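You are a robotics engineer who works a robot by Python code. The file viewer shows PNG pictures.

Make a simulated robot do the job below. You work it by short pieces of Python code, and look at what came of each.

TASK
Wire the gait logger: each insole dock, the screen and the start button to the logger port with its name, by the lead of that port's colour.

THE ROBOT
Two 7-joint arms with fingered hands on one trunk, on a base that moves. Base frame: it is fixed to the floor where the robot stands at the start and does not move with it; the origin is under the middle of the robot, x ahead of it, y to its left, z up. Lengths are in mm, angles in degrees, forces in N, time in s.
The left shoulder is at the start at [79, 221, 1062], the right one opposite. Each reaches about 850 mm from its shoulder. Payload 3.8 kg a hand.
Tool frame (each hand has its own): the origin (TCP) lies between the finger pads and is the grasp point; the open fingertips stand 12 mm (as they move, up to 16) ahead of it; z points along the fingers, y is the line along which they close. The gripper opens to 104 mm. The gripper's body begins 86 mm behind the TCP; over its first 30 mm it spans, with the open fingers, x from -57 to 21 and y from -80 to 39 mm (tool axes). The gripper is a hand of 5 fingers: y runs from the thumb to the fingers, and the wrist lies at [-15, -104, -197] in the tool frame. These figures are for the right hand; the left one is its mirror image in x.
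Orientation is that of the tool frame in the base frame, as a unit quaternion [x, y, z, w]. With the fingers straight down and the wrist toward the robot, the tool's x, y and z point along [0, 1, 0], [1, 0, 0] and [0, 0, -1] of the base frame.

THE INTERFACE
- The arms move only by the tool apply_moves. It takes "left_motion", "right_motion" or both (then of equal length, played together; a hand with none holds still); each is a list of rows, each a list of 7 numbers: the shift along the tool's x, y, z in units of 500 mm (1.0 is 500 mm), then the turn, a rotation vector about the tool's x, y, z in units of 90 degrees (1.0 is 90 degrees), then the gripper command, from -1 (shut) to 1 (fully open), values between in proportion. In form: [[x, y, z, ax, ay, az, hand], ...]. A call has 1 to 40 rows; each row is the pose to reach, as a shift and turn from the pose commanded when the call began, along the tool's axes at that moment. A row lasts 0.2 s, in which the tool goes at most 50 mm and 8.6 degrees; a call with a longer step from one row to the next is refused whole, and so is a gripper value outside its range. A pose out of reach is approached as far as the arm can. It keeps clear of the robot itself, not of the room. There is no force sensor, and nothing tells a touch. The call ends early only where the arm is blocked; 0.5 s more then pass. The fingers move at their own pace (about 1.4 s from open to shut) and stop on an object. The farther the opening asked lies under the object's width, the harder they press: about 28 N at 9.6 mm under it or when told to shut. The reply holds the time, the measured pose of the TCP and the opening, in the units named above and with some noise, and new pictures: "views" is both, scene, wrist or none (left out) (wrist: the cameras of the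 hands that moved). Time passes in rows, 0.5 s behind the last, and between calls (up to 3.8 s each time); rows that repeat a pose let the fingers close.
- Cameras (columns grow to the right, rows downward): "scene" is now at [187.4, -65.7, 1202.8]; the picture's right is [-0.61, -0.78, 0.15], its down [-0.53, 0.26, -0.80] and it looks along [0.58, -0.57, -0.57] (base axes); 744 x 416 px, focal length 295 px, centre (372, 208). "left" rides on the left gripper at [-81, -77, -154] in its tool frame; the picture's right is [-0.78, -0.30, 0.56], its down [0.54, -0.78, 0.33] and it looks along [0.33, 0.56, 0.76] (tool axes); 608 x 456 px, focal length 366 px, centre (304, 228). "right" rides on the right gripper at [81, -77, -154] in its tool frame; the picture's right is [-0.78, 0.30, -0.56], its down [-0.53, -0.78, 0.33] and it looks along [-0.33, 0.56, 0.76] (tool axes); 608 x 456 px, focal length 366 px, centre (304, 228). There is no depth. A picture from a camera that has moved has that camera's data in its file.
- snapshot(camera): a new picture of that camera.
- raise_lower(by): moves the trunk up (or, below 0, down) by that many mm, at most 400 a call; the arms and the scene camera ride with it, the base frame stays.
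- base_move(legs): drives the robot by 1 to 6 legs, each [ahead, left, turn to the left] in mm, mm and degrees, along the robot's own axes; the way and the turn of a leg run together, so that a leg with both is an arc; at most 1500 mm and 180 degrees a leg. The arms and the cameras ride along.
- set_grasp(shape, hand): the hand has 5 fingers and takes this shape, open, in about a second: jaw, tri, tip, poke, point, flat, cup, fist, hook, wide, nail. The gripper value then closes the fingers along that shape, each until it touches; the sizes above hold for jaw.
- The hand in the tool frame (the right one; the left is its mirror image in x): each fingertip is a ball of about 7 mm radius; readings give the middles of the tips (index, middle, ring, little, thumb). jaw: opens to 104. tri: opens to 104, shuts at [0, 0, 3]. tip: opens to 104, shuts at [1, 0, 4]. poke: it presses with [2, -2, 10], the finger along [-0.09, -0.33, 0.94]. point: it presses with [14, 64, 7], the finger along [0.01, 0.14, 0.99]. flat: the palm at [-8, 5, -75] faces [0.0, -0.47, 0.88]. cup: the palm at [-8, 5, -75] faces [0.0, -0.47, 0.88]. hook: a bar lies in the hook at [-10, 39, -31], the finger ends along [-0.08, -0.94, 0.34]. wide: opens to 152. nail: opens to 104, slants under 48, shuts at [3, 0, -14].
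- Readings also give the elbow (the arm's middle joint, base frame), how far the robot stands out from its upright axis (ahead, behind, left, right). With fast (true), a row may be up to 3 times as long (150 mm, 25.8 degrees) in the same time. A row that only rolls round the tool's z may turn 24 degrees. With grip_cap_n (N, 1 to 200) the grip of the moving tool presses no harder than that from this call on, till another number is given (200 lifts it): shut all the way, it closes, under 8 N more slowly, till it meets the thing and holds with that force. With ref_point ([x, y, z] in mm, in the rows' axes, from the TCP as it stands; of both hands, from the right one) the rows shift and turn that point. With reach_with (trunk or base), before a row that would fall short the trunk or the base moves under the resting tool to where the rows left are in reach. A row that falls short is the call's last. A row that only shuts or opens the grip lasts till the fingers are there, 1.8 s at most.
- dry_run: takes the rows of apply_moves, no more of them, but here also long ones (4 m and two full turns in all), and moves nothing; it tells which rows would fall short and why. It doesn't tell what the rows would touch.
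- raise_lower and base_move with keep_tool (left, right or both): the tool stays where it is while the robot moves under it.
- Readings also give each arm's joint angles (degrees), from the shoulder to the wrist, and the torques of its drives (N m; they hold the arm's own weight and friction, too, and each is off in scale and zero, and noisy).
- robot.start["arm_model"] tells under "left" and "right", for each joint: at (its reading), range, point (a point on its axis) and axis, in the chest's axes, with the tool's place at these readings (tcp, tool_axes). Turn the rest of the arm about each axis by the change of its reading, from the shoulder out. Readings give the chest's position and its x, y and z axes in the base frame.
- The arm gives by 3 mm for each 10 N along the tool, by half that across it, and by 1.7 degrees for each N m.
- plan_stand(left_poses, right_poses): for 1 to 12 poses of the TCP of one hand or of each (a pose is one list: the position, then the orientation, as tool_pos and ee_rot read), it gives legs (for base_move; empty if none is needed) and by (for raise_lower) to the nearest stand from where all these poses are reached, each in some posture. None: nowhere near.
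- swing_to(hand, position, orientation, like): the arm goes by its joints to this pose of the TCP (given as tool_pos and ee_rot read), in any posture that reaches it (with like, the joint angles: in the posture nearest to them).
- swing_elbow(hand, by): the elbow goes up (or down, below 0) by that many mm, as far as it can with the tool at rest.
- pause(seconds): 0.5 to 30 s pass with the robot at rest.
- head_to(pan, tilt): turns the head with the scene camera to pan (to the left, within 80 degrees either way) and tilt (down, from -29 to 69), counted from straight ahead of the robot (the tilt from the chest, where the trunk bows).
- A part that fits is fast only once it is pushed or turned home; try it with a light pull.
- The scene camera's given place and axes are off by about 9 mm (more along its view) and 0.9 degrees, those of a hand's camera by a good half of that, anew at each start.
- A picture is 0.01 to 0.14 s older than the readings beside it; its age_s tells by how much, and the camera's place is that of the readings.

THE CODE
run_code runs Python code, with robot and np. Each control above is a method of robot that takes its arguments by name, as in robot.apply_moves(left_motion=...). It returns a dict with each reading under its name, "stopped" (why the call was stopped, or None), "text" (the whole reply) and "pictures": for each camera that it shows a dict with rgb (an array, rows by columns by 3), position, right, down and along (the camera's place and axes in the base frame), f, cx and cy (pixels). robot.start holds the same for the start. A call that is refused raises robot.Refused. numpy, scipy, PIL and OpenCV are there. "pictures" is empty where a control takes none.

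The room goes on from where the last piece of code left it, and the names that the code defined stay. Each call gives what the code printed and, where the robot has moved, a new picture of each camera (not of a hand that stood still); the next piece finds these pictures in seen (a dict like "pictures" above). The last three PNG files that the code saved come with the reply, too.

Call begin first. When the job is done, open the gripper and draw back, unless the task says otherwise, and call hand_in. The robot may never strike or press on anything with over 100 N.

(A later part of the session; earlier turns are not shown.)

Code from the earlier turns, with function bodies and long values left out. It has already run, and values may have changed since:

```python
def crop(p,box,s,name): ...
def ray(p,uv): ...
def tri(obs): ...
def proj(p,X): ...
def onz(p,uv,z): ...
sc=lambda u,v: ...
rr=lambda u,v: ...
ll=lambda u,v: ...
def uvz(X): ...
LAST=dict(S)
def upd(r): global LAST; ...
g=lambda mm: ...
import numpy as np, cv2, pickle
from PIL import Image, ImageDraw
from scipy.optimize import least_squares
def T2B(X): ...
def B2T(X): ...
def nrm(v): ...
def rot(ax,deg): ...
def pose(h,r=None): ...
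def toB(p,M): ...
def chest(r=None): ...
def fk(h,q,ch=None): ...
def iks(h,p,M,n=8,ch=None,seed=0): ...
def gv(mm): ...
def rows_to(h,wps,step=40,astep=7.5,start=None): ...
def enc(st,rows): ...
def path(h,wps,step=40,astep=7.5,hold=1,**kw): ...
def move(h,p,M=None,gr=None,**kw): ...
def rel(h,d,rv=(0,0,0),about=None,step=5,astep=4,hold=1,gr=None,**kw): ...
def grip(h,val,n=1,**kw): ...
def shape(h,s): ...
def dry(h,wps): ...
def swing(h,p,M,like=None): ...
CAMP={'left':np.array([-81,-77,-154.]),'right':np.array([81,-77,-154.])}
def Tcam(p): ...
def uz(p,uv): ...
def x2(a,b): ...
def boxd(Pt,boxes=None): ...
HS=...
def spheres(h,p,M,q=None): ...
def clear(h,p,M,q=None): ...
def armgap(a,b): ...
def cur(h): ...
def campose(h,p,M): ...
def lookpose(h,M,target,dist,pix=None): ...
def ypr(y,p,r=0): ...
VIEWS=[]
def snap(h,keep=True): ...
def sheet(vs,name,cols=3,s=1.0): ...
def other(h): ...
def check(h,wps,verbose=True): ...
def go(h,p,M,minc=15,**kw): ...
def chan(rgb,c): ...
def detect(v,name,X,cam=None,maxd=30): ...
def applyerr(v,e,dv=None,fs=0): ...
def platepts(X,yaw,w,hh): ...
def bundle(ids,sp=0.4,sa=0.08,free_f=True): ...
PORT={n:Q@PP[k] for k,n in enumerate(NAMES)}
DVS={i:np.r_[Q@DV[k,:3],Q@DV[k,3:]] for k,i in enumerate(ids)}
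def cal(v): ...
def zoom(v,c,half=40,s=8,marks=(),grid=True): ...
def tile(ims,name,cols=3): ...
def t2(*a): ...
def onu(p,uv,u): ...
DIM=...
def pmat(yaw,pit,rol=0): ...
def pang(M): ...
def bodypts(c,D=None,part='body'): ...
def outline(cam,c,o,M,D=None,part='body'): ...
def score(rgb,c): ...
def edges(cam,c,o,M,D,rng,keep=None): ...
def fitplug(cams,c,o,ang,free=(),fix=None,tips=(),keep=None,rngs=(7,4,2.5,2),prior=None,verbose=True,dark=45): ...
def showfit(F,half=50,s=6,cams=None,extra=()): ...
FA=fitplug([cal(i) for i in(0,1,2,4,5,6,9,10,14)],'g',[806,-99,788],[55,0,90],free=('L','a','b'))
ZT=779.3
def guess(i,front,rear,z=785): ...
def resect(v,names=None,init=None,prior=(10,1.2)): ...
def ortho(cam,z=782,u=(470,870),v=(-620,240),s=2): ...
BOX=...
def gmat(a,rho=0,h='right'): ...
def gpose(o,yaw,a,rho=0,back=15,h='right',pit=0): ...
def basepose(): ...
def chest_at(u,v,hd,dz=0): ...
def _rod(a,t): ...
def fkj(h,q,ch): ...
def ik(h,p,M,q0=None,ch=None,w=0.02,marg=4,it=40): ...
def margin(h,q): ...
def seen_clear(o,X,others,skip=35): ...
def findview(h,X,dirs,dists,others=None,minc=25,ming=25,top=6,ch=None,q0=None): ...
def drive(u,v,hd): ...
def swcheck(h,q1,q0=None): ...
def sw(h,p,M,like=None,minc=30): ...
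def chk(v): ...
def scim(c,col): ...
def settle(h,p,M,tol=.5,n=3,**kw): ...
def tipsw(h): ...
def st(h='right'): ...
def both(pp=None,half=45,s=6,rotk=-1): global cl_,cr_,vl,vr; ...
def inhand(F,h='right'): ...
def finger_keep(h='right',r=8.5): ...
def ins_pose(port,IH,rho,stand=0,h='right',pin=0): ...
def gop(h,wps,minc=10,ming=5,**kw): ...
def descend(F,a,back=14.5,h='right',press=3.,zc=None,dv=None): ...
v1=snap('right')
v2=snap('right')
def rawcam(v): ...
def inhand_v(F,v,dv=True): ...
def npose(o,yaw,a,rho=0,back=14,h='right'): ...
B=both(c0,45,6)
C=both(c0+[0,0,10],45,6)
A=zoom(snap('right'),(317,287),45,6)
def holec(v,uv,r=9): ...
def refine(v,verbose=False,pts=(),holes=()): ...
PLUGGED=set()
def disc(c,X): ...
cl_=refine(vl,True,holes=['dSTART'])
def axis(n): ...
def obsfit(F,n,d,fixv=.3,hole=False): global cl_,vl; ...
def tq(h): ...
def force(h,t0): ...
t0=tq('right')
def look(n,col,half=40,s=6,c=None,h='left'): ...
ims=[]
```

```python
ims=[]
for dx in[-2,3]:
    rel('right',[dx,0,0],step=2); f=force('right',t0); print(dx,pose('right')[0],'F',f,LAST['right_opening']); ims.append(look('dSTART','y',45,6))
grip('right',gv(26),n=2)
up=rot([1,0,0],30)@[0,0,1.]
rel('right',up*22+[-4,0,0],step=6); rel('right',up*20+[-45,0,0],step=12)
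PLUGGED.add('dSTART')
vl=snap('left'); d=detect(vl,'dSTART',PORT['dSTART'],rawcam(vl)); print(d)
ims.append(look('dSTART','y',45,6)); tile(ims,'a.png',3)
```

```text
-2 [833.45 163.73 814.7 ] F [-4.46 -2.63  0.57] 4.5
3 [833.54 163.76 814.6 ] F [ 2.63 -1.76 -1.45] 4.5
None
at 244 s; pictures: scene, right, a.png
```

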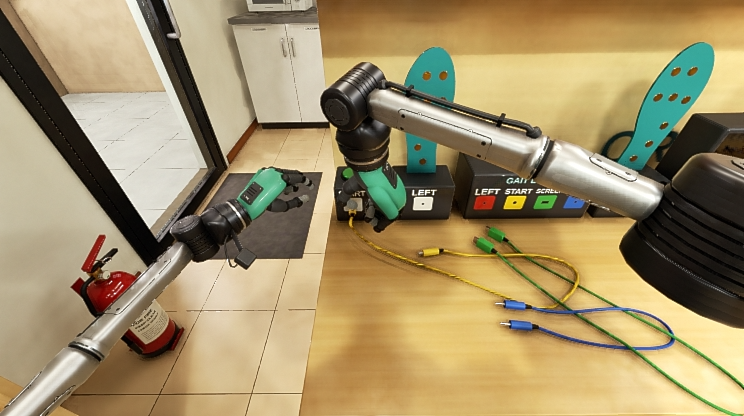

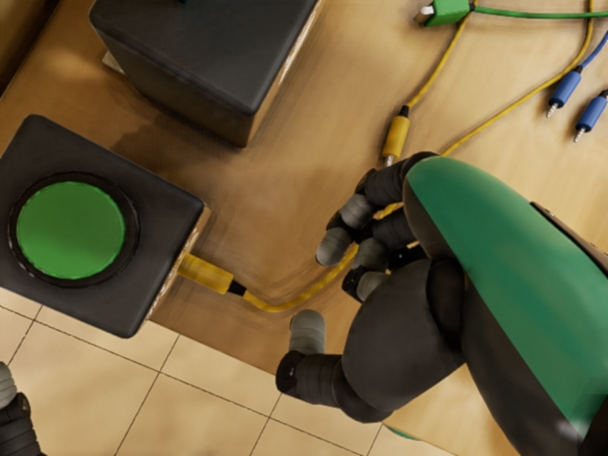

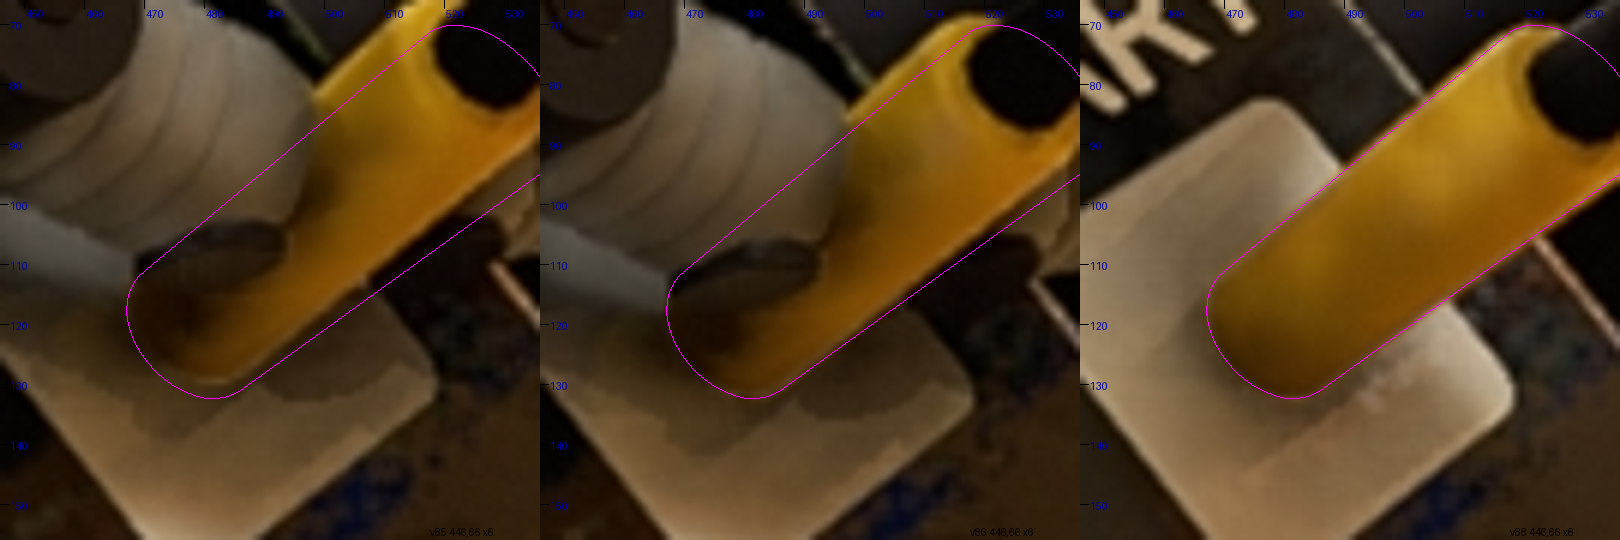

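```python
HS[:4]=[[0,12,-18,12],[0,-14,-18,12],[5,25,-40,13],[0,-30,-42,15]]
def addplug(n): PLUGGED.add(n); P_=PORT[n]; BOX.append(([785,P_[1]-9,ZT],[848,P_[1]+9,P_[2]+6]))
addplug('dSTART')
p,M=pose('right'); p2,M2=gpose([680,-180,960],50,30,10)
gop('right',[(p+[-40,-10,50],M),(p2,M2)],minc=5,step=25,astep=6); print(LAST['right_joint angles'])
pl,Ml=pose('left'); gop('left',[(pl+[-120,40,40],Ml),(np.array([680,330,960.]),ypr(-30,35))],step=25); print(LAST['left_joint angles'])
shape('right','tip'); grip('right',gv(20),grip_cap_n=200)
drive(180,-150,0)
def top(name='a.png',**kw):
    v=snap('scene'); c=refine(v); Image.fromarray(ortho(c,**kw)).save(name); return c
cs_=top()
```

```text
check right clear (34.0, 15) gap 149.6 ikerr 0.1 [99, 95, -70, 129, 77, -70, 90]
[92.0, 94.9, -63.2, 128.7, 78.0, -69.4, 89.4]
check left clear (47.5, 21) gap 471.5 ikerr 0.3 [27, 116, -21, 139, 163, 9, -58]
[27.1, 115.4, -21.1, 138.7, 165.0, 9.2, -59.9]
base [ 182.09 -153.84   -0.34]
at 257 s; pictures: scene, right, left, a.png
```

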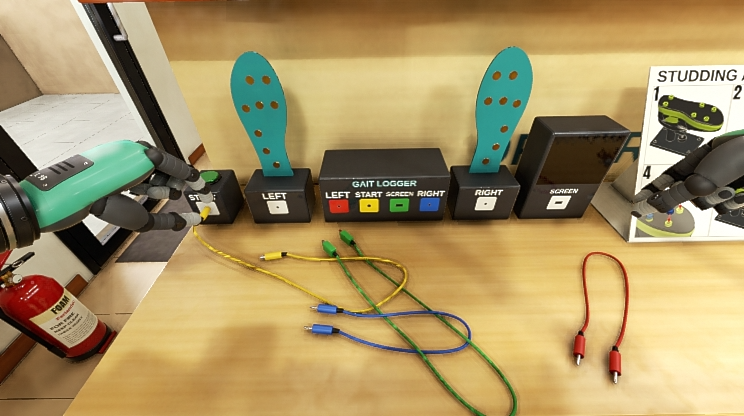

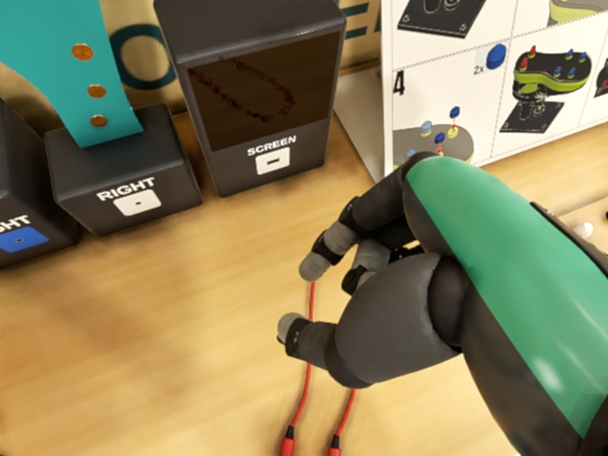

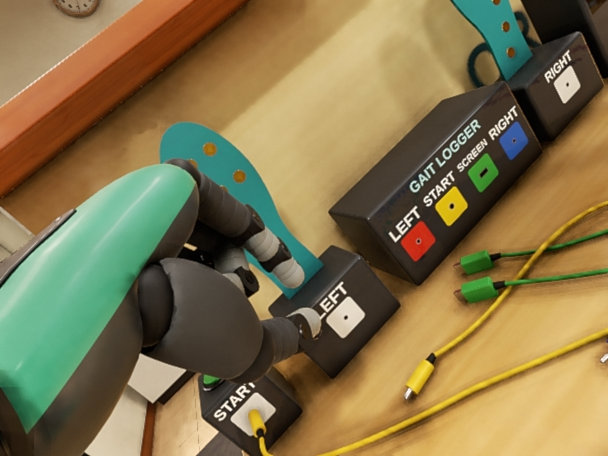

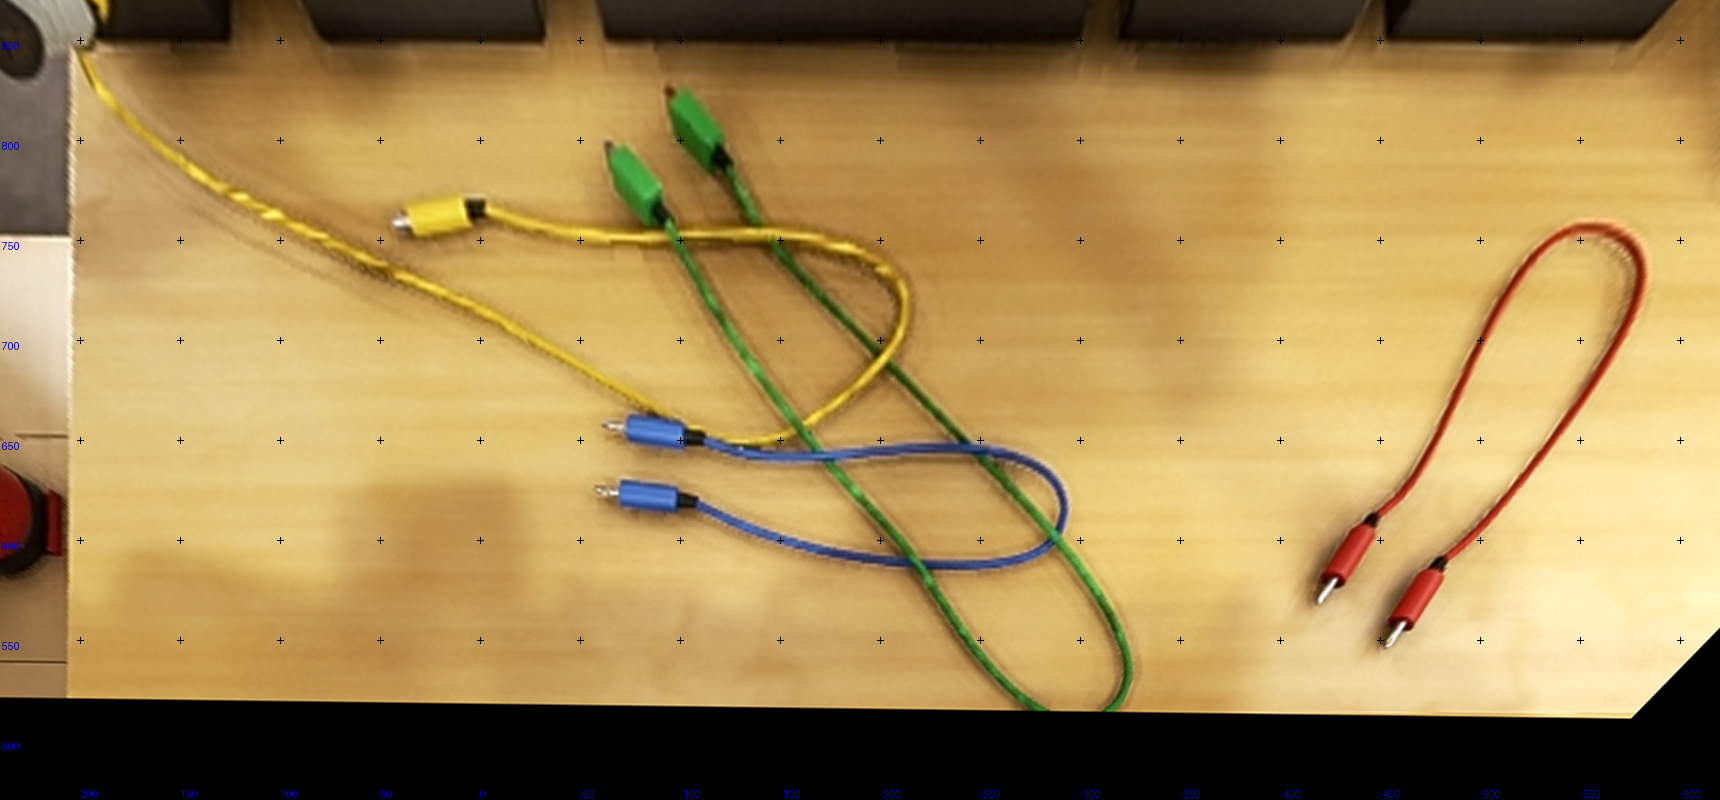

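```python
def toolray(i,uv,x,rs):
    c=cal(i); p,M=pose('right',VIEWS[i]['state']); o,d=ray(c,uv); o=M.T@(o-p); d=M.T@d; return o+d*(x-o[0])/d[0]
# nail shape, view 31 (rotated crop: px=(209+row/6, 177-col/6))
f31=lambda col,row:(209+row/6,177-col/6)
for n,cr,x in [('idx tip',(297,431),3),('idx DIP face',(142,440),11),('idx PIP face',(22,287),15),('th tip',(581,396),2),('th IP face',(755,330),11),('mid DIP face',(400,280),-1)]:
    print('nail',n,toolray(31,f31(*cr),x,0))
f23=lambda col,row:(140+row/6,180-col/6)
for n,cr,x in [('idx tip',(291,878),0),('idx DIP face',(203,775),9),('idx PIP face',(172,585),12),('idx MCP',(255,250),8),('th tip',(607,840),0),('th IP face',(683,628),10),('th MCP',(805,300),5)]:
    print('tip',n,toolray(23,f23(*cr),x,0))
vr=snap('right'); cr_=refine(vr,True)
print('screen corners',[onu(cr_,uv,848) for uv in[(219,197),(325,164),(345,14),(170,46)]])
print('sign',onz(cr_,(385,178),ZT),onz(cr_,(608,125),ZT))
for b in [(182,-154,0),(200,-250,0),(200,-200,-10)]:
    ch=chest_at(*b); print(b)
    for nm,(p,M) in [('pickA',gpose([807,-100,789],42,35)),('ins',gpose(PORT['dSCREEN'],0,35,0)),('pre',gpose(PORT['dSCREEN']-[50,0,0],0,35,0))]:
        print('  ',nm,[(np.round(q).astype(int).tolist(),round(e)) for q,e in [ik('right',p,M,q0,ch) for q0 in([70,20,-60,90,30,-90,140],[70,20,-60,90,-130,90,-30])]])
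```

```text
nail idx tip [  3.    16.18 -15.35]
nail idx DIP face [ 11.    32.88 -16.78]
nail idx PIP face [ 15.    45.05 -37.73]
nail th tip [  2.   -19.08 -15.6 ]
nail th IP face [ 11.   -42.18 -20.42]
nail mid DIP face [ -1.     2.48 -31.09]
tip idx tip [ 0.   19.33  4.05]
tip idx DIP face [ 9.   27.33 -6.96]
tip idx PIP face [ 12.    33.9  -32.03]
tip idx MCP [  8.    31.61 -80.44]
tip th tip [  0.   -20.41   3.43]
tip th IP face [ 10.   -31.98 -14.68]
tip th MCP [  5.   -39.19 -51.94]
view 90 right ['dRIGHT', 'dSCREEN'] 0 [ 1.19 -0.35  0.29 -0.03 -0.04  0.02]
screen corners [array([ 848.  , -451.34,  789.18]), array([ 848.  , -579.47,  786.87]), array([ 848.  , -576.23,  973.35]), array([ 848.  , -452.9 ,  980.05])]
sign [ 809.07 -641.14  779.3 ] [ 776.79 -958.24  779.3 ]
(182, -154, 0)
   pickA [([63, 12, -65, 94, 2, -91, 121], 0), ([107, 12, -113, 94, -139, 76, -23], 0)]
   ins [([61, 49, -48, 97, 15, -95, 131], 0), ([100, 56, -98, 97, -143, 86, -29], 0)]
   pre [([56, 57, -47, 110, 18, -99, 136], 0), ([95, 64, -94, 110, -146, 91, -27], 0)]
(200, -250, 0)
   pickA [([67, -4, -70, 80, 0, -93, 127], 0), ([106, -5, -113, 80, -134, 79, -21], 0)]
   ins [([62, 38, -51, 101, 8, -107, 135], 0), ([108, 45, -109, 101, -136, 93, -16], 0)]
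   pre [([63, 47, -58, 113, 16, -111, 144], 0), ([108, 50, -109, 113, -137, 98, -12], 0)]
(200, -200, -10)
   pickA [([69, -7, -74, 79, 3, -88, 124], 0), ([105, -9, -111, 79, -136, 74, -26], 0)]
   ins [([67, 29, -54, 91, 8, -100, 129], 0), ([108, 35, -109, 91, -135, 85, -22], 0)]
   pre [([62, 36, -54, 105, 8, -105, 132], 0), ([108, 42, -109, 105, -138, 90, -18], 0)]
at 257 s; pictures: none, as the robot has not moved
```

```python
BOX[7]=([848,-580,ZT],[935,-451,982]); BOX[8]=([795,-1000,ZT],[960,-635,1080])
def fixcam(v):
    return refine(v)
grip('right',gv(30))
oA=FA['o'].copy(); oA=np.array([807.4,-100.3,788.0]); yawA=42.4
right_=pmat(yawA,0)@[0,-1,0]
pg,Mg=gpose(np.r_[oA[:2],ZT+13.5]+right_*5.5,yawA,35,back=13.5)
gop('right',[(pg+[-30,-30,70],Mg),(pg+[0,0,20],Mg)],step=25,minc=5); st(); print(LAST['right_joint angles'])
vr=snap('right'); cr_=refine(vr,True)
F=fitplug([cr_],'g',oA,[yawA,0,90],prior=[20,20,.1,30,.1,.1],keep=finger_keep())
tile(showfit(F,60,7,extra=list(tipsw('right')[[0,4]])),'a.png',1)
```

```text
check right clear (32.4, 2) gap 91.0 ikerr 0.0 [84, 17, -84, 94, 22, -88, 136]
OFF right [ 797.06 -115.53  817.5 ] err [-2.6  -0.71  1.83] 0.3

[ 797.06 -115.53  817.5 ] tips [ 812.62 -129.72  813.6   782.25  -97.47  814.6 ] tq [21.09, -1.2, 4.55, 2.92, -0.75, 0.06, 0.02] op 28.9
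[85.4, 17.4, -84.9, 95.3, 23.3, -88.3, 136.5]
view 91 right ['red', 'blu', 'dRIGHT'] 0 [ 0.21 -0.19  0.51  0.01 -0.01  0.11]
fit g o [ 807.49 -100.44  787.99] ang [42.14  0.   90.  ] {} n [50] med 0.11 sd [0.12 0.11 0.1  0.45 0.1  0.1 ]
at 262 s; pictures: scene, right, a.png
```

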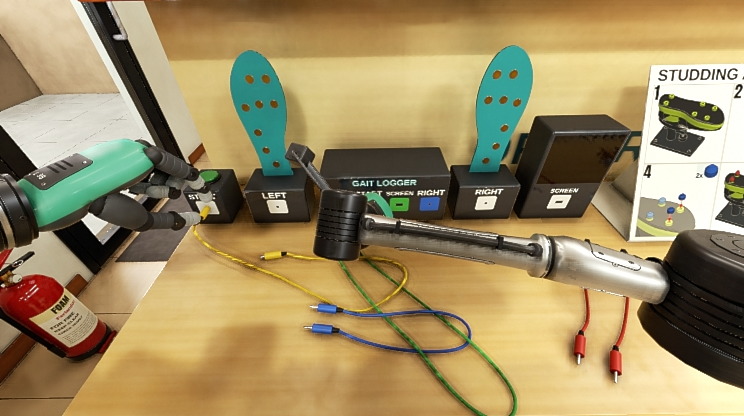

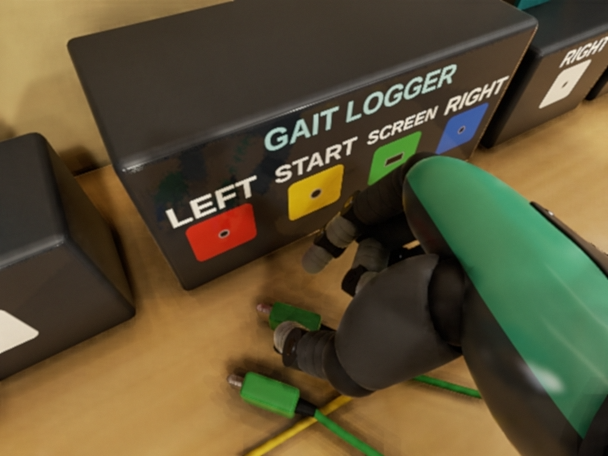

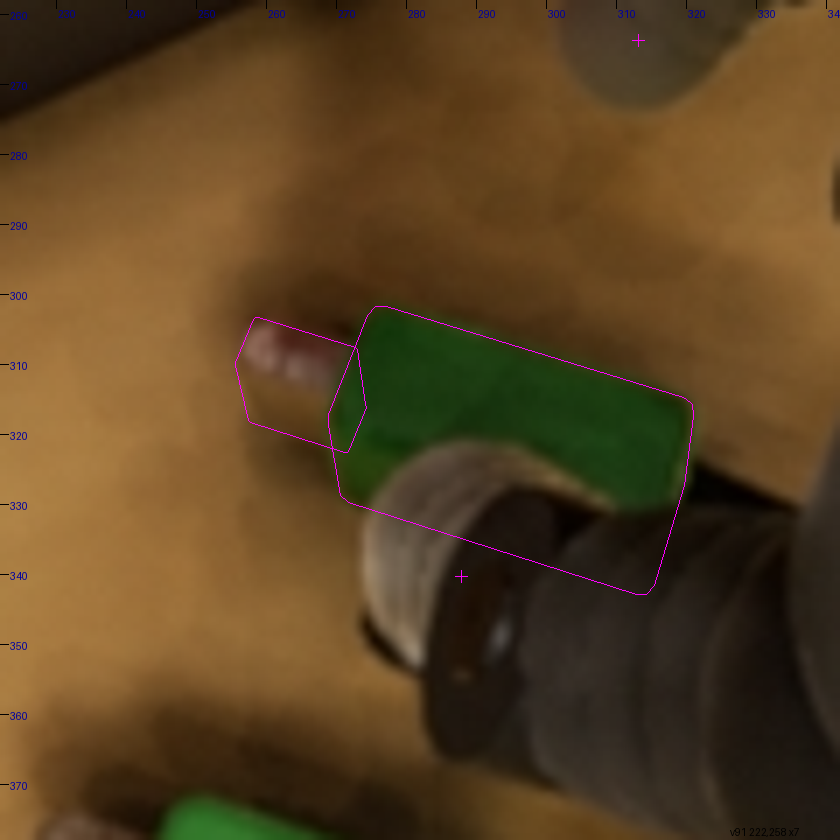

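```python
def topple(F,side=-1,h='right'):
    Pm=pmat(F['ang'][0],0); o=np.r_[F['o'][:2],ZT]; dv=DVS[F['cams'][-1]['id']][:3]
    k=4 if side<0 else 0
    t=tipsw(h)[k]+dv; s=-side
    W=[o+Pm@np.array(x) for x in([-13.5,15.5*s,t[2]-ZT-3],[-13.5,15.5*s,14],[-13.5,13*s,14],[-13.5,-.5*s,23],[-13.5,-6*s,24.5])]
    p,M=pose(h); print('thumb now',Pm.T@(t-o))
    path(h,[(p+w-t,M) for w in W[:2]],step=5); print(Pm.T@(tipsw(h)[k]+dv-o)); A=zoom(snap(h),(300,300),60,5)
    p,M=pose(h)
    path(h,[(p+w-W[1],M) for w in W[2:]],step=2.5); B=zoom(snap(h),(300,300),60,5)
    return [A,B]
tile(topple(F),'a.png',2)
```

```text
thumb now [-16.69  18.85  35.81]
[-12.54  15.05  13.11]
at 266 s; pictures: scene, right, a.png
```

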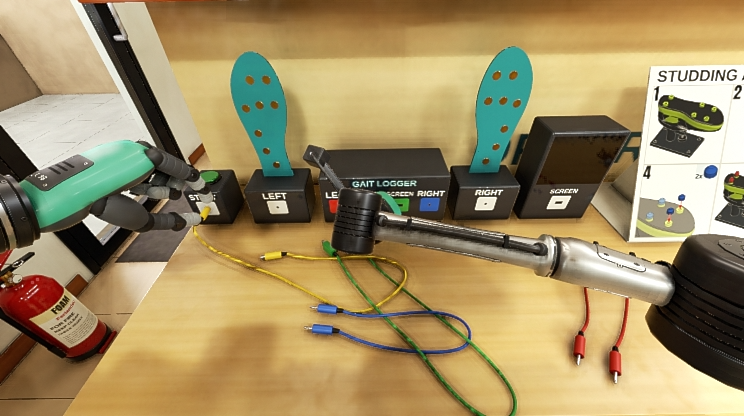

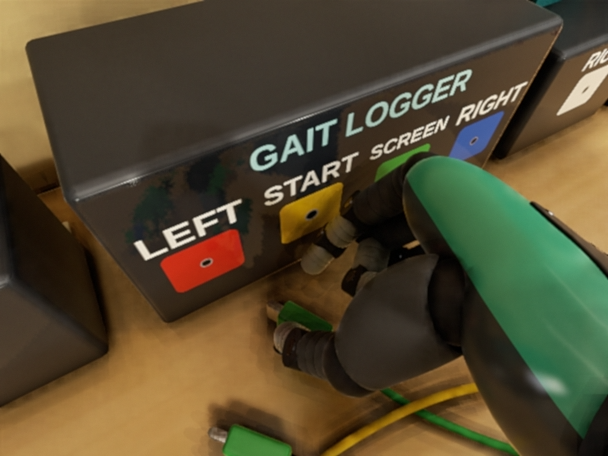

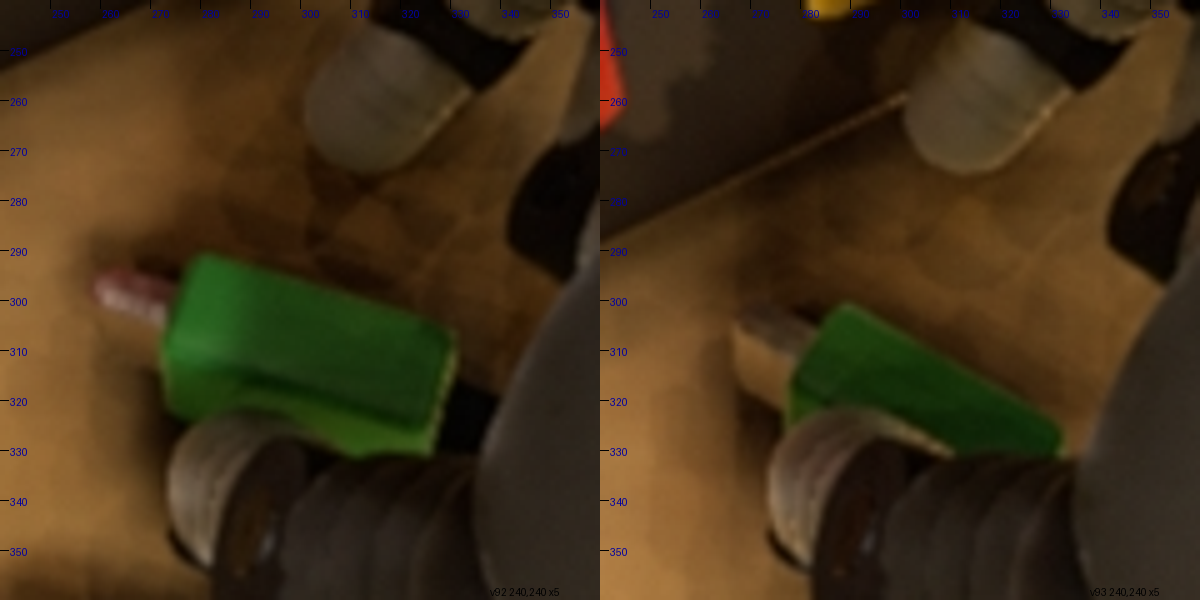

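```python
rel('right',np.r_[-right_[:2]*18,8],step=6); st()
vr=snap('right'); cr_=refine(vr,True); vl=snap('left'); cl_=refine(vl,True)
tile([zoom(cr_,[806,-122,788],60,6),zoom(cl_,[806,-122,788],40,9)],'a.png',2)
```

```text
[ 805.68 -118.64  813.6 ] tips [ 821.25 -132.84  809.7   790.88 -100.59  810.7 ] tq [20.57, -2.2, 4.65, 2.23, -0.77, -0.03, -0.05] op 28.9
view 94 right ['red', 'blu', 'dRIGHT'] 0 [-0.14 -0.52 -0.12  0.07 -0.    0.02]
view 95 left ['dLEFT', 'red'] 0 [ 0.39  0.08  0.76 -0.02 -0.02  0.01]
at 267 s; pictures: scene, right, a.png
```

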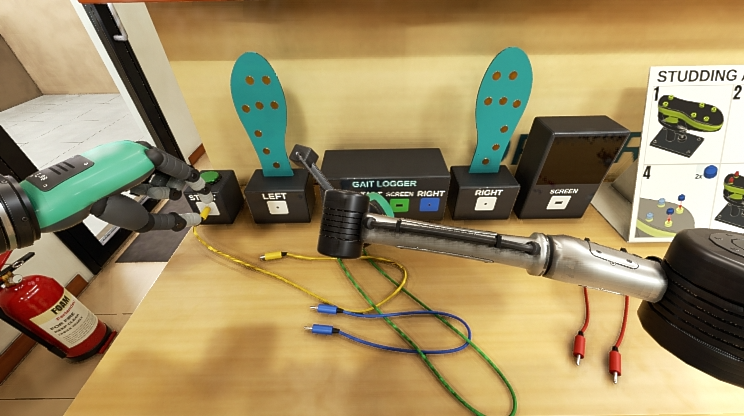

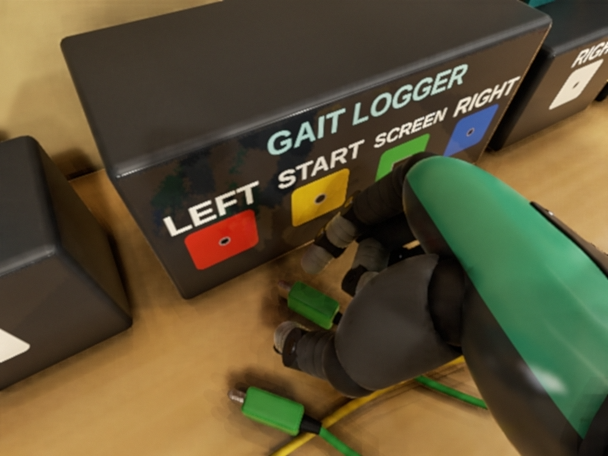

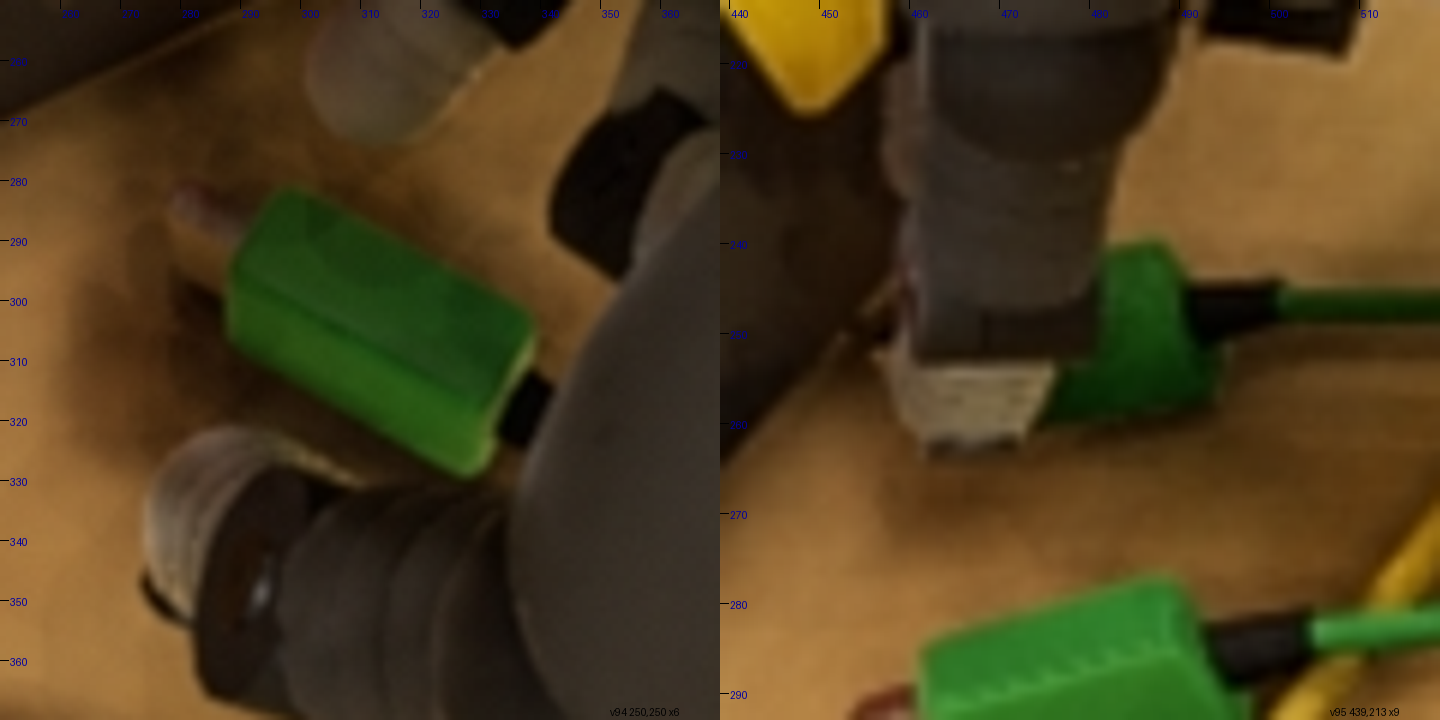

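```python
def fitplug(cams,c,o,ang,free=(),tips=(),keep=None,rngs=(7,4,2.5,2),prior=None,verbose=True,dark=25):
    D=dict(DIM[c]); x=np.r_[o,ang].astype(float); x0=x.copy()
    w=np.array(prior if prior is not None else [20,20,20,30,30,30],float)
    if c!='g': w[5]=1e-3
    for rng in rngs:
        ED=[[e for e in edges(cam,c,x[:3],pmat(*x[3:6]),D,rng,keep) if e[3].max()>dark] for cam in cams]
        AR=[[np.array([e[k] for e in ed]) for k in range(3)] if ed else None for ed in ED]; fs=max(1,rng/2.5)
        def f(x):
            M=pmat(*x[3:6]); res=[(x-x0)/w]
            for cam,a in zip(cams,AR):
                if a is not None:
                    r=((proj(cam,a[0]@M.T+x[:3])-a[2])*a[1]).sum(1)/.5; res.append(.6*np.sign(r)*fs*np.sqrt(np.log1p((r/fs)**2)))
            for cam,uv in tips: res.append((proj(cam,x[:3]+M[:,0]*D['pin'])-uv)/.5)
            return np.concatenate(res)
        s=least_squares(f,x,diff_step=None,x_scale=np.minimum(w,1)); x=s.x
    sd=np.sqrt(np.diag(np.linalg.inv(s.jac.T@s.jac)))
    if verbose: print('fit',c,'o',x[:3],'ang',x[3:6],'n',[len(e) for e in ED],'med',round(float(np.median(np.abs(s.fun[6:])))*.5/.6,2),'sd',sd)
    return dict(c=c,o=x[:3],ang=x[3:6],M=pmat(*x[3:6]),D=D,ED=ED,cams=cams,tip=x[:3]+pmat(*x[3:6])[:,0]*D['pin'])
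a=onz(cr_,(293,288),796.7); b=onz(cr_,(332.5,310),796.7); d=a-b
F=fitplug([cr_],'g',np.r_[a[:2],788],[np.degrees(np.arctan2(d[1],d[0])),0,90],prior=[20,20,.1,30,.1,.1],keep=finger_keep())
tile(showfit(F,50,7),'a.png',1)
pg,Mg=gpose(np.r_[F['o'][:2],ZT+11],F['ang'][0],42,-6,back=16); print(pg,ik('right',pg,Mg))
for rho in(84,):
    for st_ in(0,40,90):
        p,M=gpose(PORT['dSCREEN']-[st_,0,0],0,42,rho,back=16); q,e=ik('right',p,M,[40,40,-20,90,30,-60,130]); print(rho,st_,np.round(q),round(e,1),fk('right',q)[2][3],p+M@CAMP['right'],p+M@[-15,-104,-197])
c=cal(90); print('sign top-left edge', tri([(c,(381,0)),(cal(18),(455,54))]), tri([(cal(18),(455,54)),(cal(12),(484,96)),(cs_,(650,66))]))
```

```text
fit g o [ 819.51 -117.98  788.  ] ang [29.06 -0.   90.01] n [82] med 0.22 sd [0.17 0.16 0.1  0.59 0.1  0.1 ]
[ 803.35 -126.65  792.89] (array([ 58.83,   6.48, -64.72,  89.46, -14.99, -95.7 , 129.95]), np.float64(0.11590050379768671))
84 0 [ 38.  46.  -3.  78.  82. -72. 122.] 0.0 [ 366.93 -585.16  889.29] [ 786.81 -678.46  918.58] [ 686.69 -643.53  942.06]
84 40 [ 26.  50.   3.  88.  86. -70. 124.] 0.0 [ 324.85 -600.48  887.23] [ 746.81 -678.46  918.58] [ 646.69 -643.53  942.06]
84 90 [  9.  53.  14.  99.  90. -68. 125.] 0.0 [ 272.48 -613.68  892.62] [ 696.81 -678.46  918.58] [ 596.69 -643.53  942.06]
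sign top-left edge (array([ 798.15, -536.56, 1035.18]), array([26.47, 26.47])) (array([ 935.17, -628.15, 1043.53]), array([1.9 , 0.96, 1.22]))
at 267 s; pictures: a.png
```

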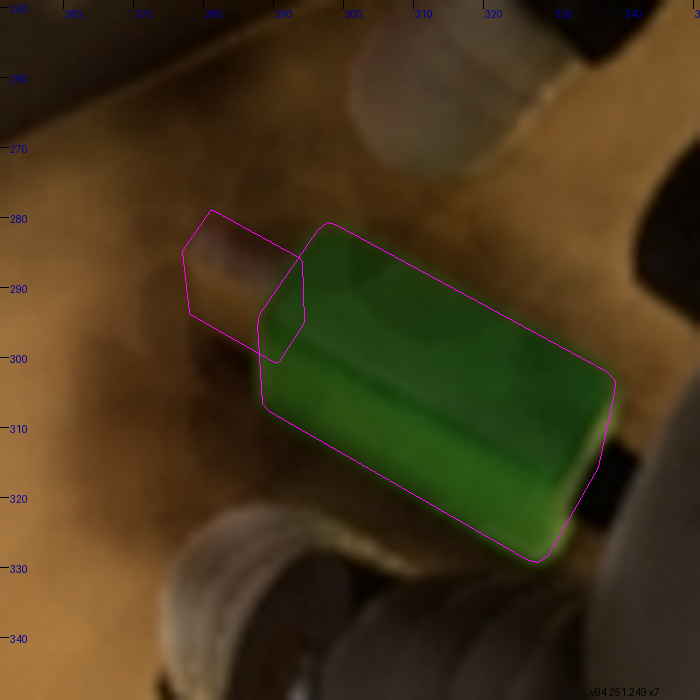

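```python
BOX[8]=([795,-1000,ZT],[960,-630,830]); BOX+=[([820,-1000,830],[960,-630,880]),([845,-1000,880],[960,-625,1080])]
pl,Ml=pose('left'); q,e=ik('left',np.array([620,170,990.]),ypr(-10,20),[80,60,-60,120,45,-60,60]); sw('left',np.array([620,170,990.]),ypr(-10,20),q)
pg,Mg=gpose(np.r_[F['o'][:2],ZT+11],F['ang'][0],40,-6,back=15.5)
gop('right',[(pg+[0,0,22],Mg)],step=8,astep=4,minc=0); grip('right',gv(24)); st()
vr=snap('right'); cr_=refine(vr,True)
F=fitplug([cr_],'g',F['o'],F['ang'],prior=[20,20,.1,30,.1,.1],keep=finger_keep())
pg,Mg=gpose(np.r_[F['o'][:2],ZT+11],F['ang'][0],40,-6,back=15.5); pg=pg-DVS[vr['id']][:3]
p,M=pose('right'); path('right',[(np.r_[pg[:2],p[2]-3],Mg),(pg,Mg)],step=5); st(); A=zoom(snap('right'),(300,295),50,6)
grip('right',-1,n=2,grip_cap_n=5); st(); print(LAST['right_fingertips']); v1=snap('right'); B=zoom(v1,(300,295),50,6)
grip('right',-1,n=2,grip_cap_n=18); rel('right',[-6,-3,14],step=5); st(); print(LAST['right_fingertips']); v2=snap('right'); C=zoom(v2,(300,295),50,6)
tile([A,B,C],'a.png',3)
```

```text
Traceback (most recent call last):
  File "code69", line 3, in <module>
    pl,Ml=pose('left'); q,e=ik('left',np.array([620,170,990.]),ypr(-10,20),[80,60,-60,120,45,-60,60]); sw('left',np.array([620,170,990.]),ypr(-10,20),q)
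                                                                                                       ~~^^^^^^^^^^^^^^^^^^^^^^^^^^^^^^^^^^^^^^^^^^^^^^^
RuntimeError: no ik
at 267 s; pictures: none, as the robot has not moved
```

```python
pk=np.array([690,200,990.]); Mk=ypr(-10,15)
q,e=ik('left',pk,Mk,[80,60,-60,120,45,-60,60]); print(q,e); sw('left',pk,Mk,q)
pg,Mg=gpose(np.r_[F['o'][:2],ZT+11],F['ang'][0],40,-6,back=15.5)
gop('right',[(pg+[0,0,22],Mg)],step=8,astep=4,minc=0); grip('right',gv(24)); st()
vr=snap('right'); cr_=refine(vr,True)
F=fitplug([cr_],'g',F['o'],F['ang'],prior=[20,20,.1,30,.1,.1],keep=finger_keep())
pg,Mg=gpose(np.r_[F['o'][:2],ZT+11],F['ang'][0],40,-6,back=15.5); pg=pg-DVS[vr['id']][:3]
p,M=pose('right'); path('right',[(np.r_[pg[:2],p[2]-3],Mg),(pg,Mg)],step=5); st(); A=zoom(snap('right'),(300,295),50,6)
grip('right',-1,n=2,grip_cap_n=5); st(); print(LAST['right_fingertips']); v1=snap('right'); B=zoom(v1,(300,295),50,6)
grip('right',-1,n=2,grip_cap_n=18); rel('right',[-6,-3,14],step=5); st(); print(LAST['right_fingertips']); v2=snap('right'); C=zoom(v2,(300,295),50,6)
tile([A,B,C],'a.png',3)
```

```text
[ 80.6  100.37 -52.44 124.07  84.97 -50.05  21.1 ] 0.03372681219597137
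swing left clear (114.1, 8) gap 99.1 range [667.1   51.86 961.28] [690.03 200.01 990.  ]
left [76.7, 101.0, -48.9, 123.9, 85.7, -49.3, 21.1] [ 0.51 -2.02 -0.3 ]
check right clear (33.0, 2) gap 211.4 ikerr 0.0 [84, 11, -88, 90, 14, -99, 148]
[ 803.21 -124.6   814.7 ] tips [ 814.78 -140.4   814.5   795.71 -106.6   810.66] tq [20.56, -2.29, 4.5, 2.68, -0.76, -0.17, -0.06] op 24.4
view 96 right ['grn', 'blu', 'dRIGHT', 'dSCREEN'] 0 [ 0.42  0.68  0.25  0.08 -0.    0.03]
fit g o [ 819.59 -118.11  788.  ] ang [29.4  -0.   90.01] n [53] med 0.14 sd [0.17 0.19 0.1  0.78 0.1  0.1 ]
[ 803.18 -128.74  794.  ] tips [ 814.94 -144.4   793.79  796.84 -111.87  790.19] tq [17.87, -1.11, 3.5, 2.04, -0.34, -0.08, -0.23] op 25.7
[ 803.72 -126.96  792.2 ] tips [ 811.59 -134.71  790.77  800.72 -115.1   789.71] tq [17.93, -2.34, 3.69, 1.95, -0.49, -0.33, -0.14] op 7.7
[[0.7, 10.4, 3.9], [-8.9, -3.3, -52.5], [-25.3, -7.0, -61.4], [-35.4, -8.3, -67.5], [1.7, -12.0, 3.0]]
[ 797.57 -131.46  805.1 ] tips [ 805.79 -138.41  803.82  794.38 -119.23  801.78] tq [20.46, -2.2, 4.35, 2.68, -0.73, -0.22, -0.1] op 6.4
[[1.4, 9.9, 4.2], [-8.3, -1.8, -59.1], [-25.5, -3.8, -66.0], [-37.1, -6.4, -71.6], [1.2, -12.5, 3.6]]
at 277 s; pictures: scene, right, left, a.png
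```

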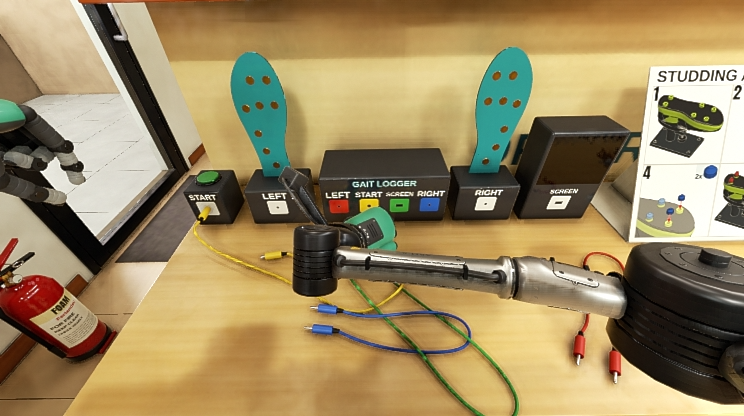

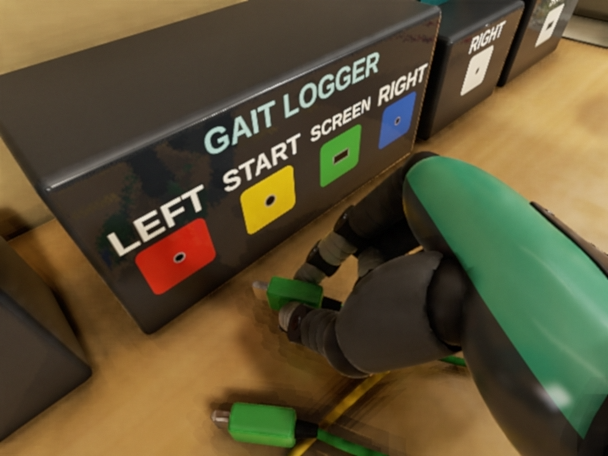

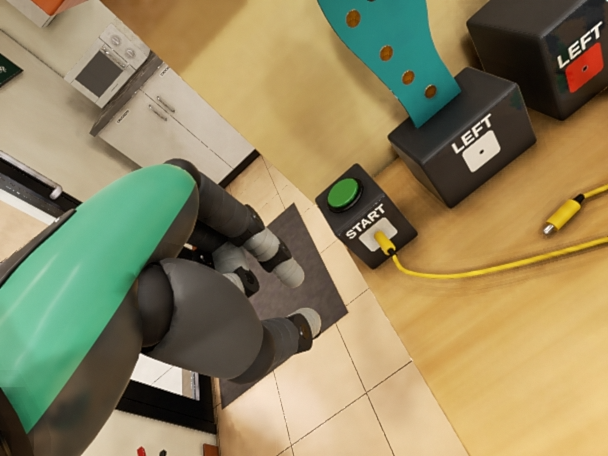

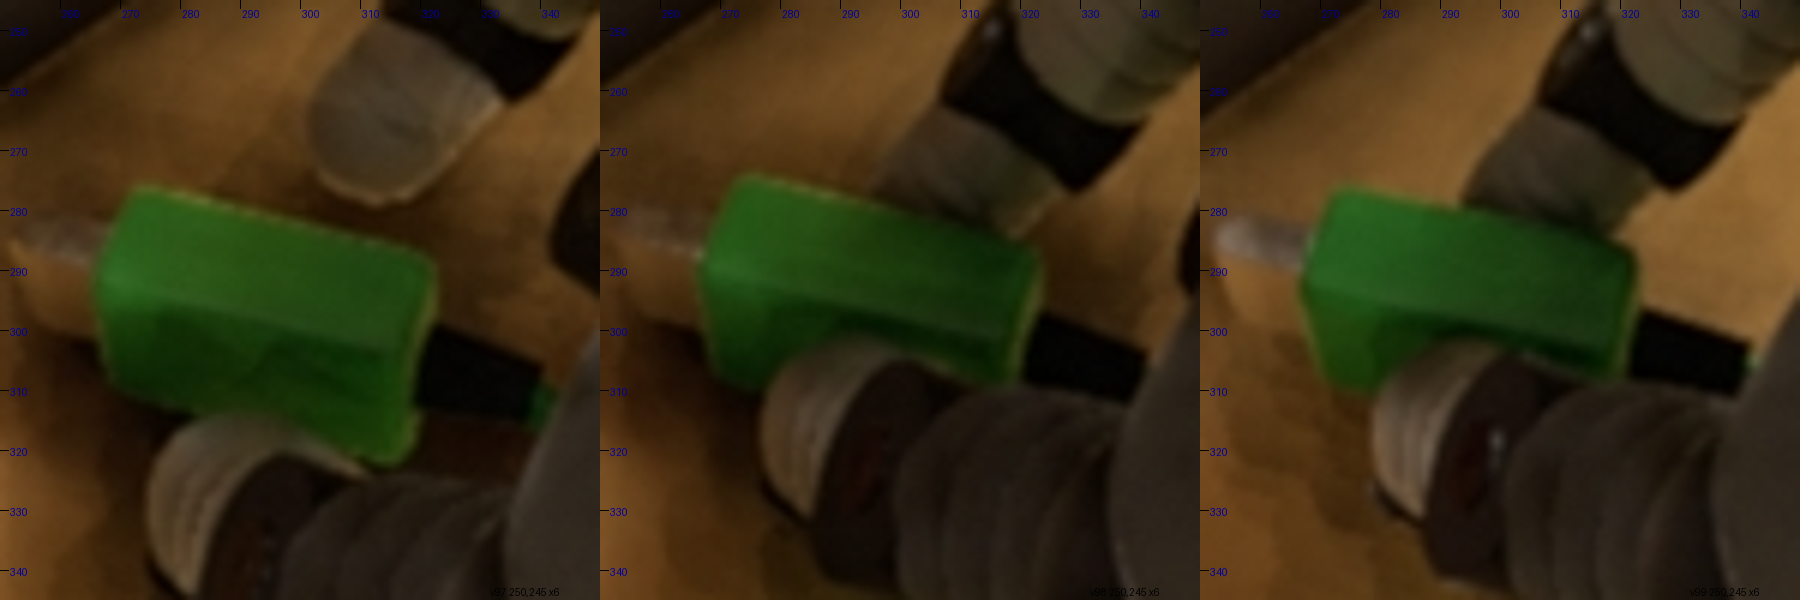

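```python
c1=refine(v1); F1=fitplug([c1],'g',F['o'],F['ang'],prior=[20,20,.1,30,.1,5],keep=finger_keep()); IH=inhand_v(F1,v1); print(IH)
def hold_pose(o,Mp,IH):
    M=Mp@IH[1].T; return np.array(o,float)-M@IH[0],M
w=[hold_pose([785,-170,835],pmat(25,0,100),IH),hold_pose([775,-330,850],pmat(5,0,135),IH)]
gop('right',w,step=15,astep=5,minc=5); print(LAST['right_opening'],LAST['right_joint angles']); A=zoom(snap('right'),(300,295),50,6)
w=[hold_pose([790,-500,850],pmat(0,0,180),IH)]
gop('right',w,step=15,astep=5,minc=5); print(LAST['right_opening'],LAST['right_joint angles']); B=zoom(snap('right'),(300,295),50,6)
tile([A,B],'a.png',2)
```

```text
fit g o [ 820.27 -118.82  787.99] ang [30.19 -0.   89.99] n [33] med 0.25 sd [0.26 0.41 0.1  1.3  0.1  4.35]
(array([11.05, -0.11, 15.92]), array([[ 0.77,  0.63, -0.06],
       [-0.01,  0.11,  0.99],
       [ 0.64, -0.77,  0.09]]))
check right clear (42.7, 6) gap 226.3 ikerr 0.0 [63, 53, -50, 119, 46, -89, 162]
7.3 [68.5, 55.3, -55.7, 119.2, 48.2, -86.8, 164.2]
check right clear (33.6, 4) gap 470.5 ikerr 0.3 [44, 81, -39, 94, 119, -48, 121]
8.0 [43.4, 80.8, -38.2, 93.9, 119.9, -47.8, 119.7]
at 284 s; pictures: scene, right, a.png
```

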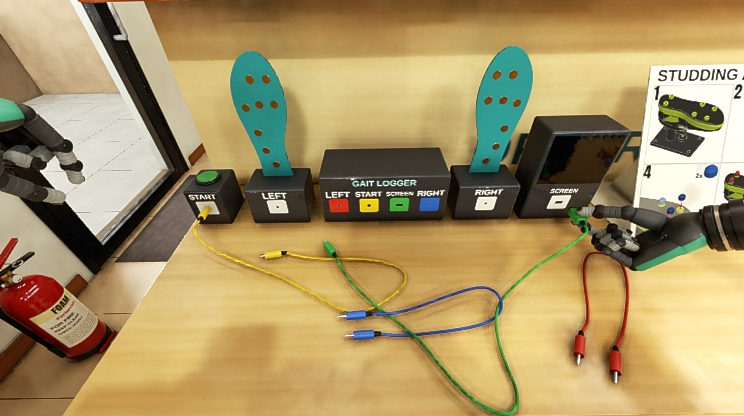

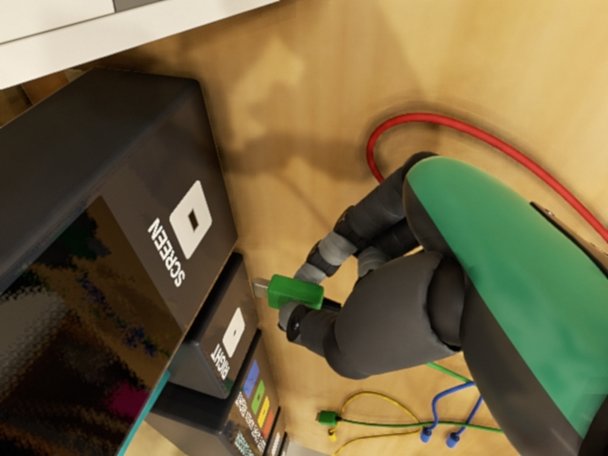

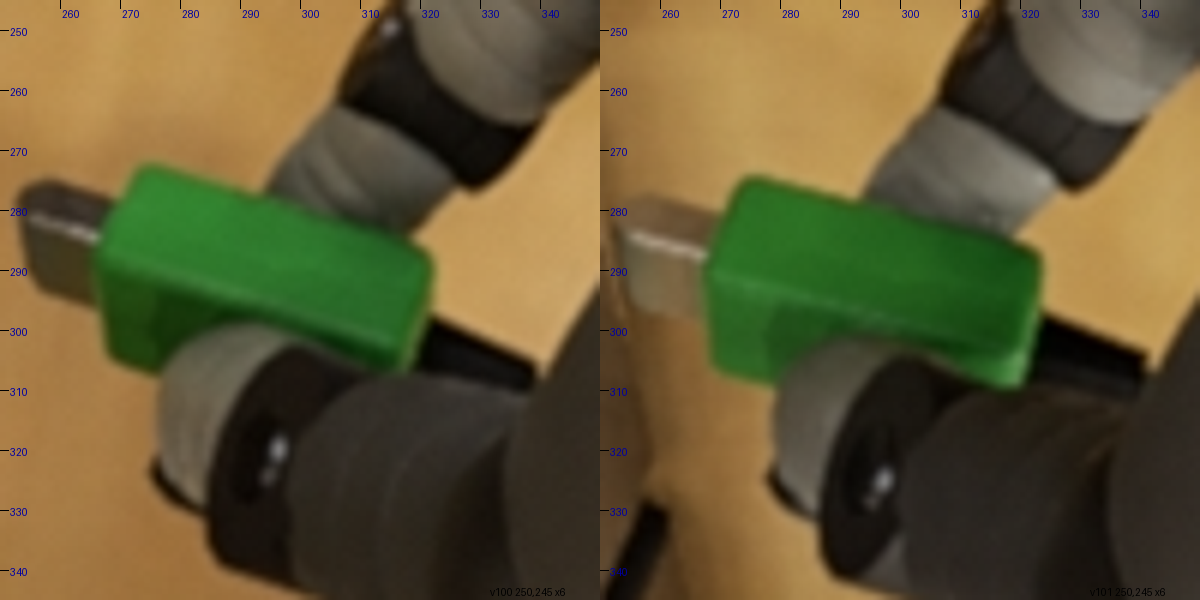

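```python
def right_states(n,Mp,IH,stands=(0,30),q0=None):
    out=[]; q=q0
    for s_ in stands:
        p,M=hold_pose(PORT[n]-[s_,0,0],Mp,IH); q,e=ik('right',p,M,q,w=.002); out.append(('right',p,M,q)); print(np.round(q),round(e,1))
    return out
OTH=right_states('dSCREEN',pmat(0,0,180),IH)
oo=findview('left',PORT['dSCREEN']-[8,0,0],[(az,el) for az in(-35,-50,-60) for el in(12,25,40)],[210,250],others=OTH+[cur('right')],top=10)
```

```text
[ 52.  64. -37.  75. 109. -58. 117.] 0.0
[ 45.  71. -35.  83. 113. -54. 117.] 0.1
10.2 [ 824.23 -391.44  919.77] [81, -4, -84, 76, -23, -49, 38] (-35, 12, 250, (510, 110), 50.1, 108.5)
8.6 [ 802.07 -449.54  962.24] [88, -3, -87, 74, -22, -22, 3] (-50, 12, 250, (510, 110), 50.3, 76.2)
8.6 [ 857.69 -390.72  918.49] [78, 0, -75, 70, -21, -22, 31] (-50, 12, 250, (510, 110), 36.3, 125.9)
7.4 [ 829.15 -374.74  893.66] [77, -2, -81, 76, -24, -50, 50] (-35, 12, 250, (510, 110), 35.1, 119.5)
6.1 [ 843.34 -408.69  939.85] [82, 0, -79, 71, -22, -22, 22] (-50, 12, 250, (510, 110), 30.2, 112.0)
5.9 [ 814.79 -412.72  940.82] [85, -6, -87, 74, -21, -48, 27] (-35, 12, 250, (510, 110), 44.1, 93.0)
5.8 [ 824.37 -428.75  954.77] [85, -2, -83, 73, -22, -22, 12] (-50, 12, 250, (510, 110), 34.3, 96.6)
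5.6 [ 811.29 -444.5   921.44] [77, -5, -77, 70, -29, -24, 41] (-35, 12, 250, (500, 250), 40.9, 79.8)
5.4 [ 777.96 -469.63  961.76] [91, -5, -92, 74, -22, -23, -7] (-50, 12, 250, (510, 110), 66.8, 57.2)
4.9 [ 801.47 -437.14  955.37] [89, -9, -90, 73, -20, -47, 15] (-35, 12, 250, (510, 110), 52.2, 76.4)
at 284 s; pictures: none, as the robot has not moved
```

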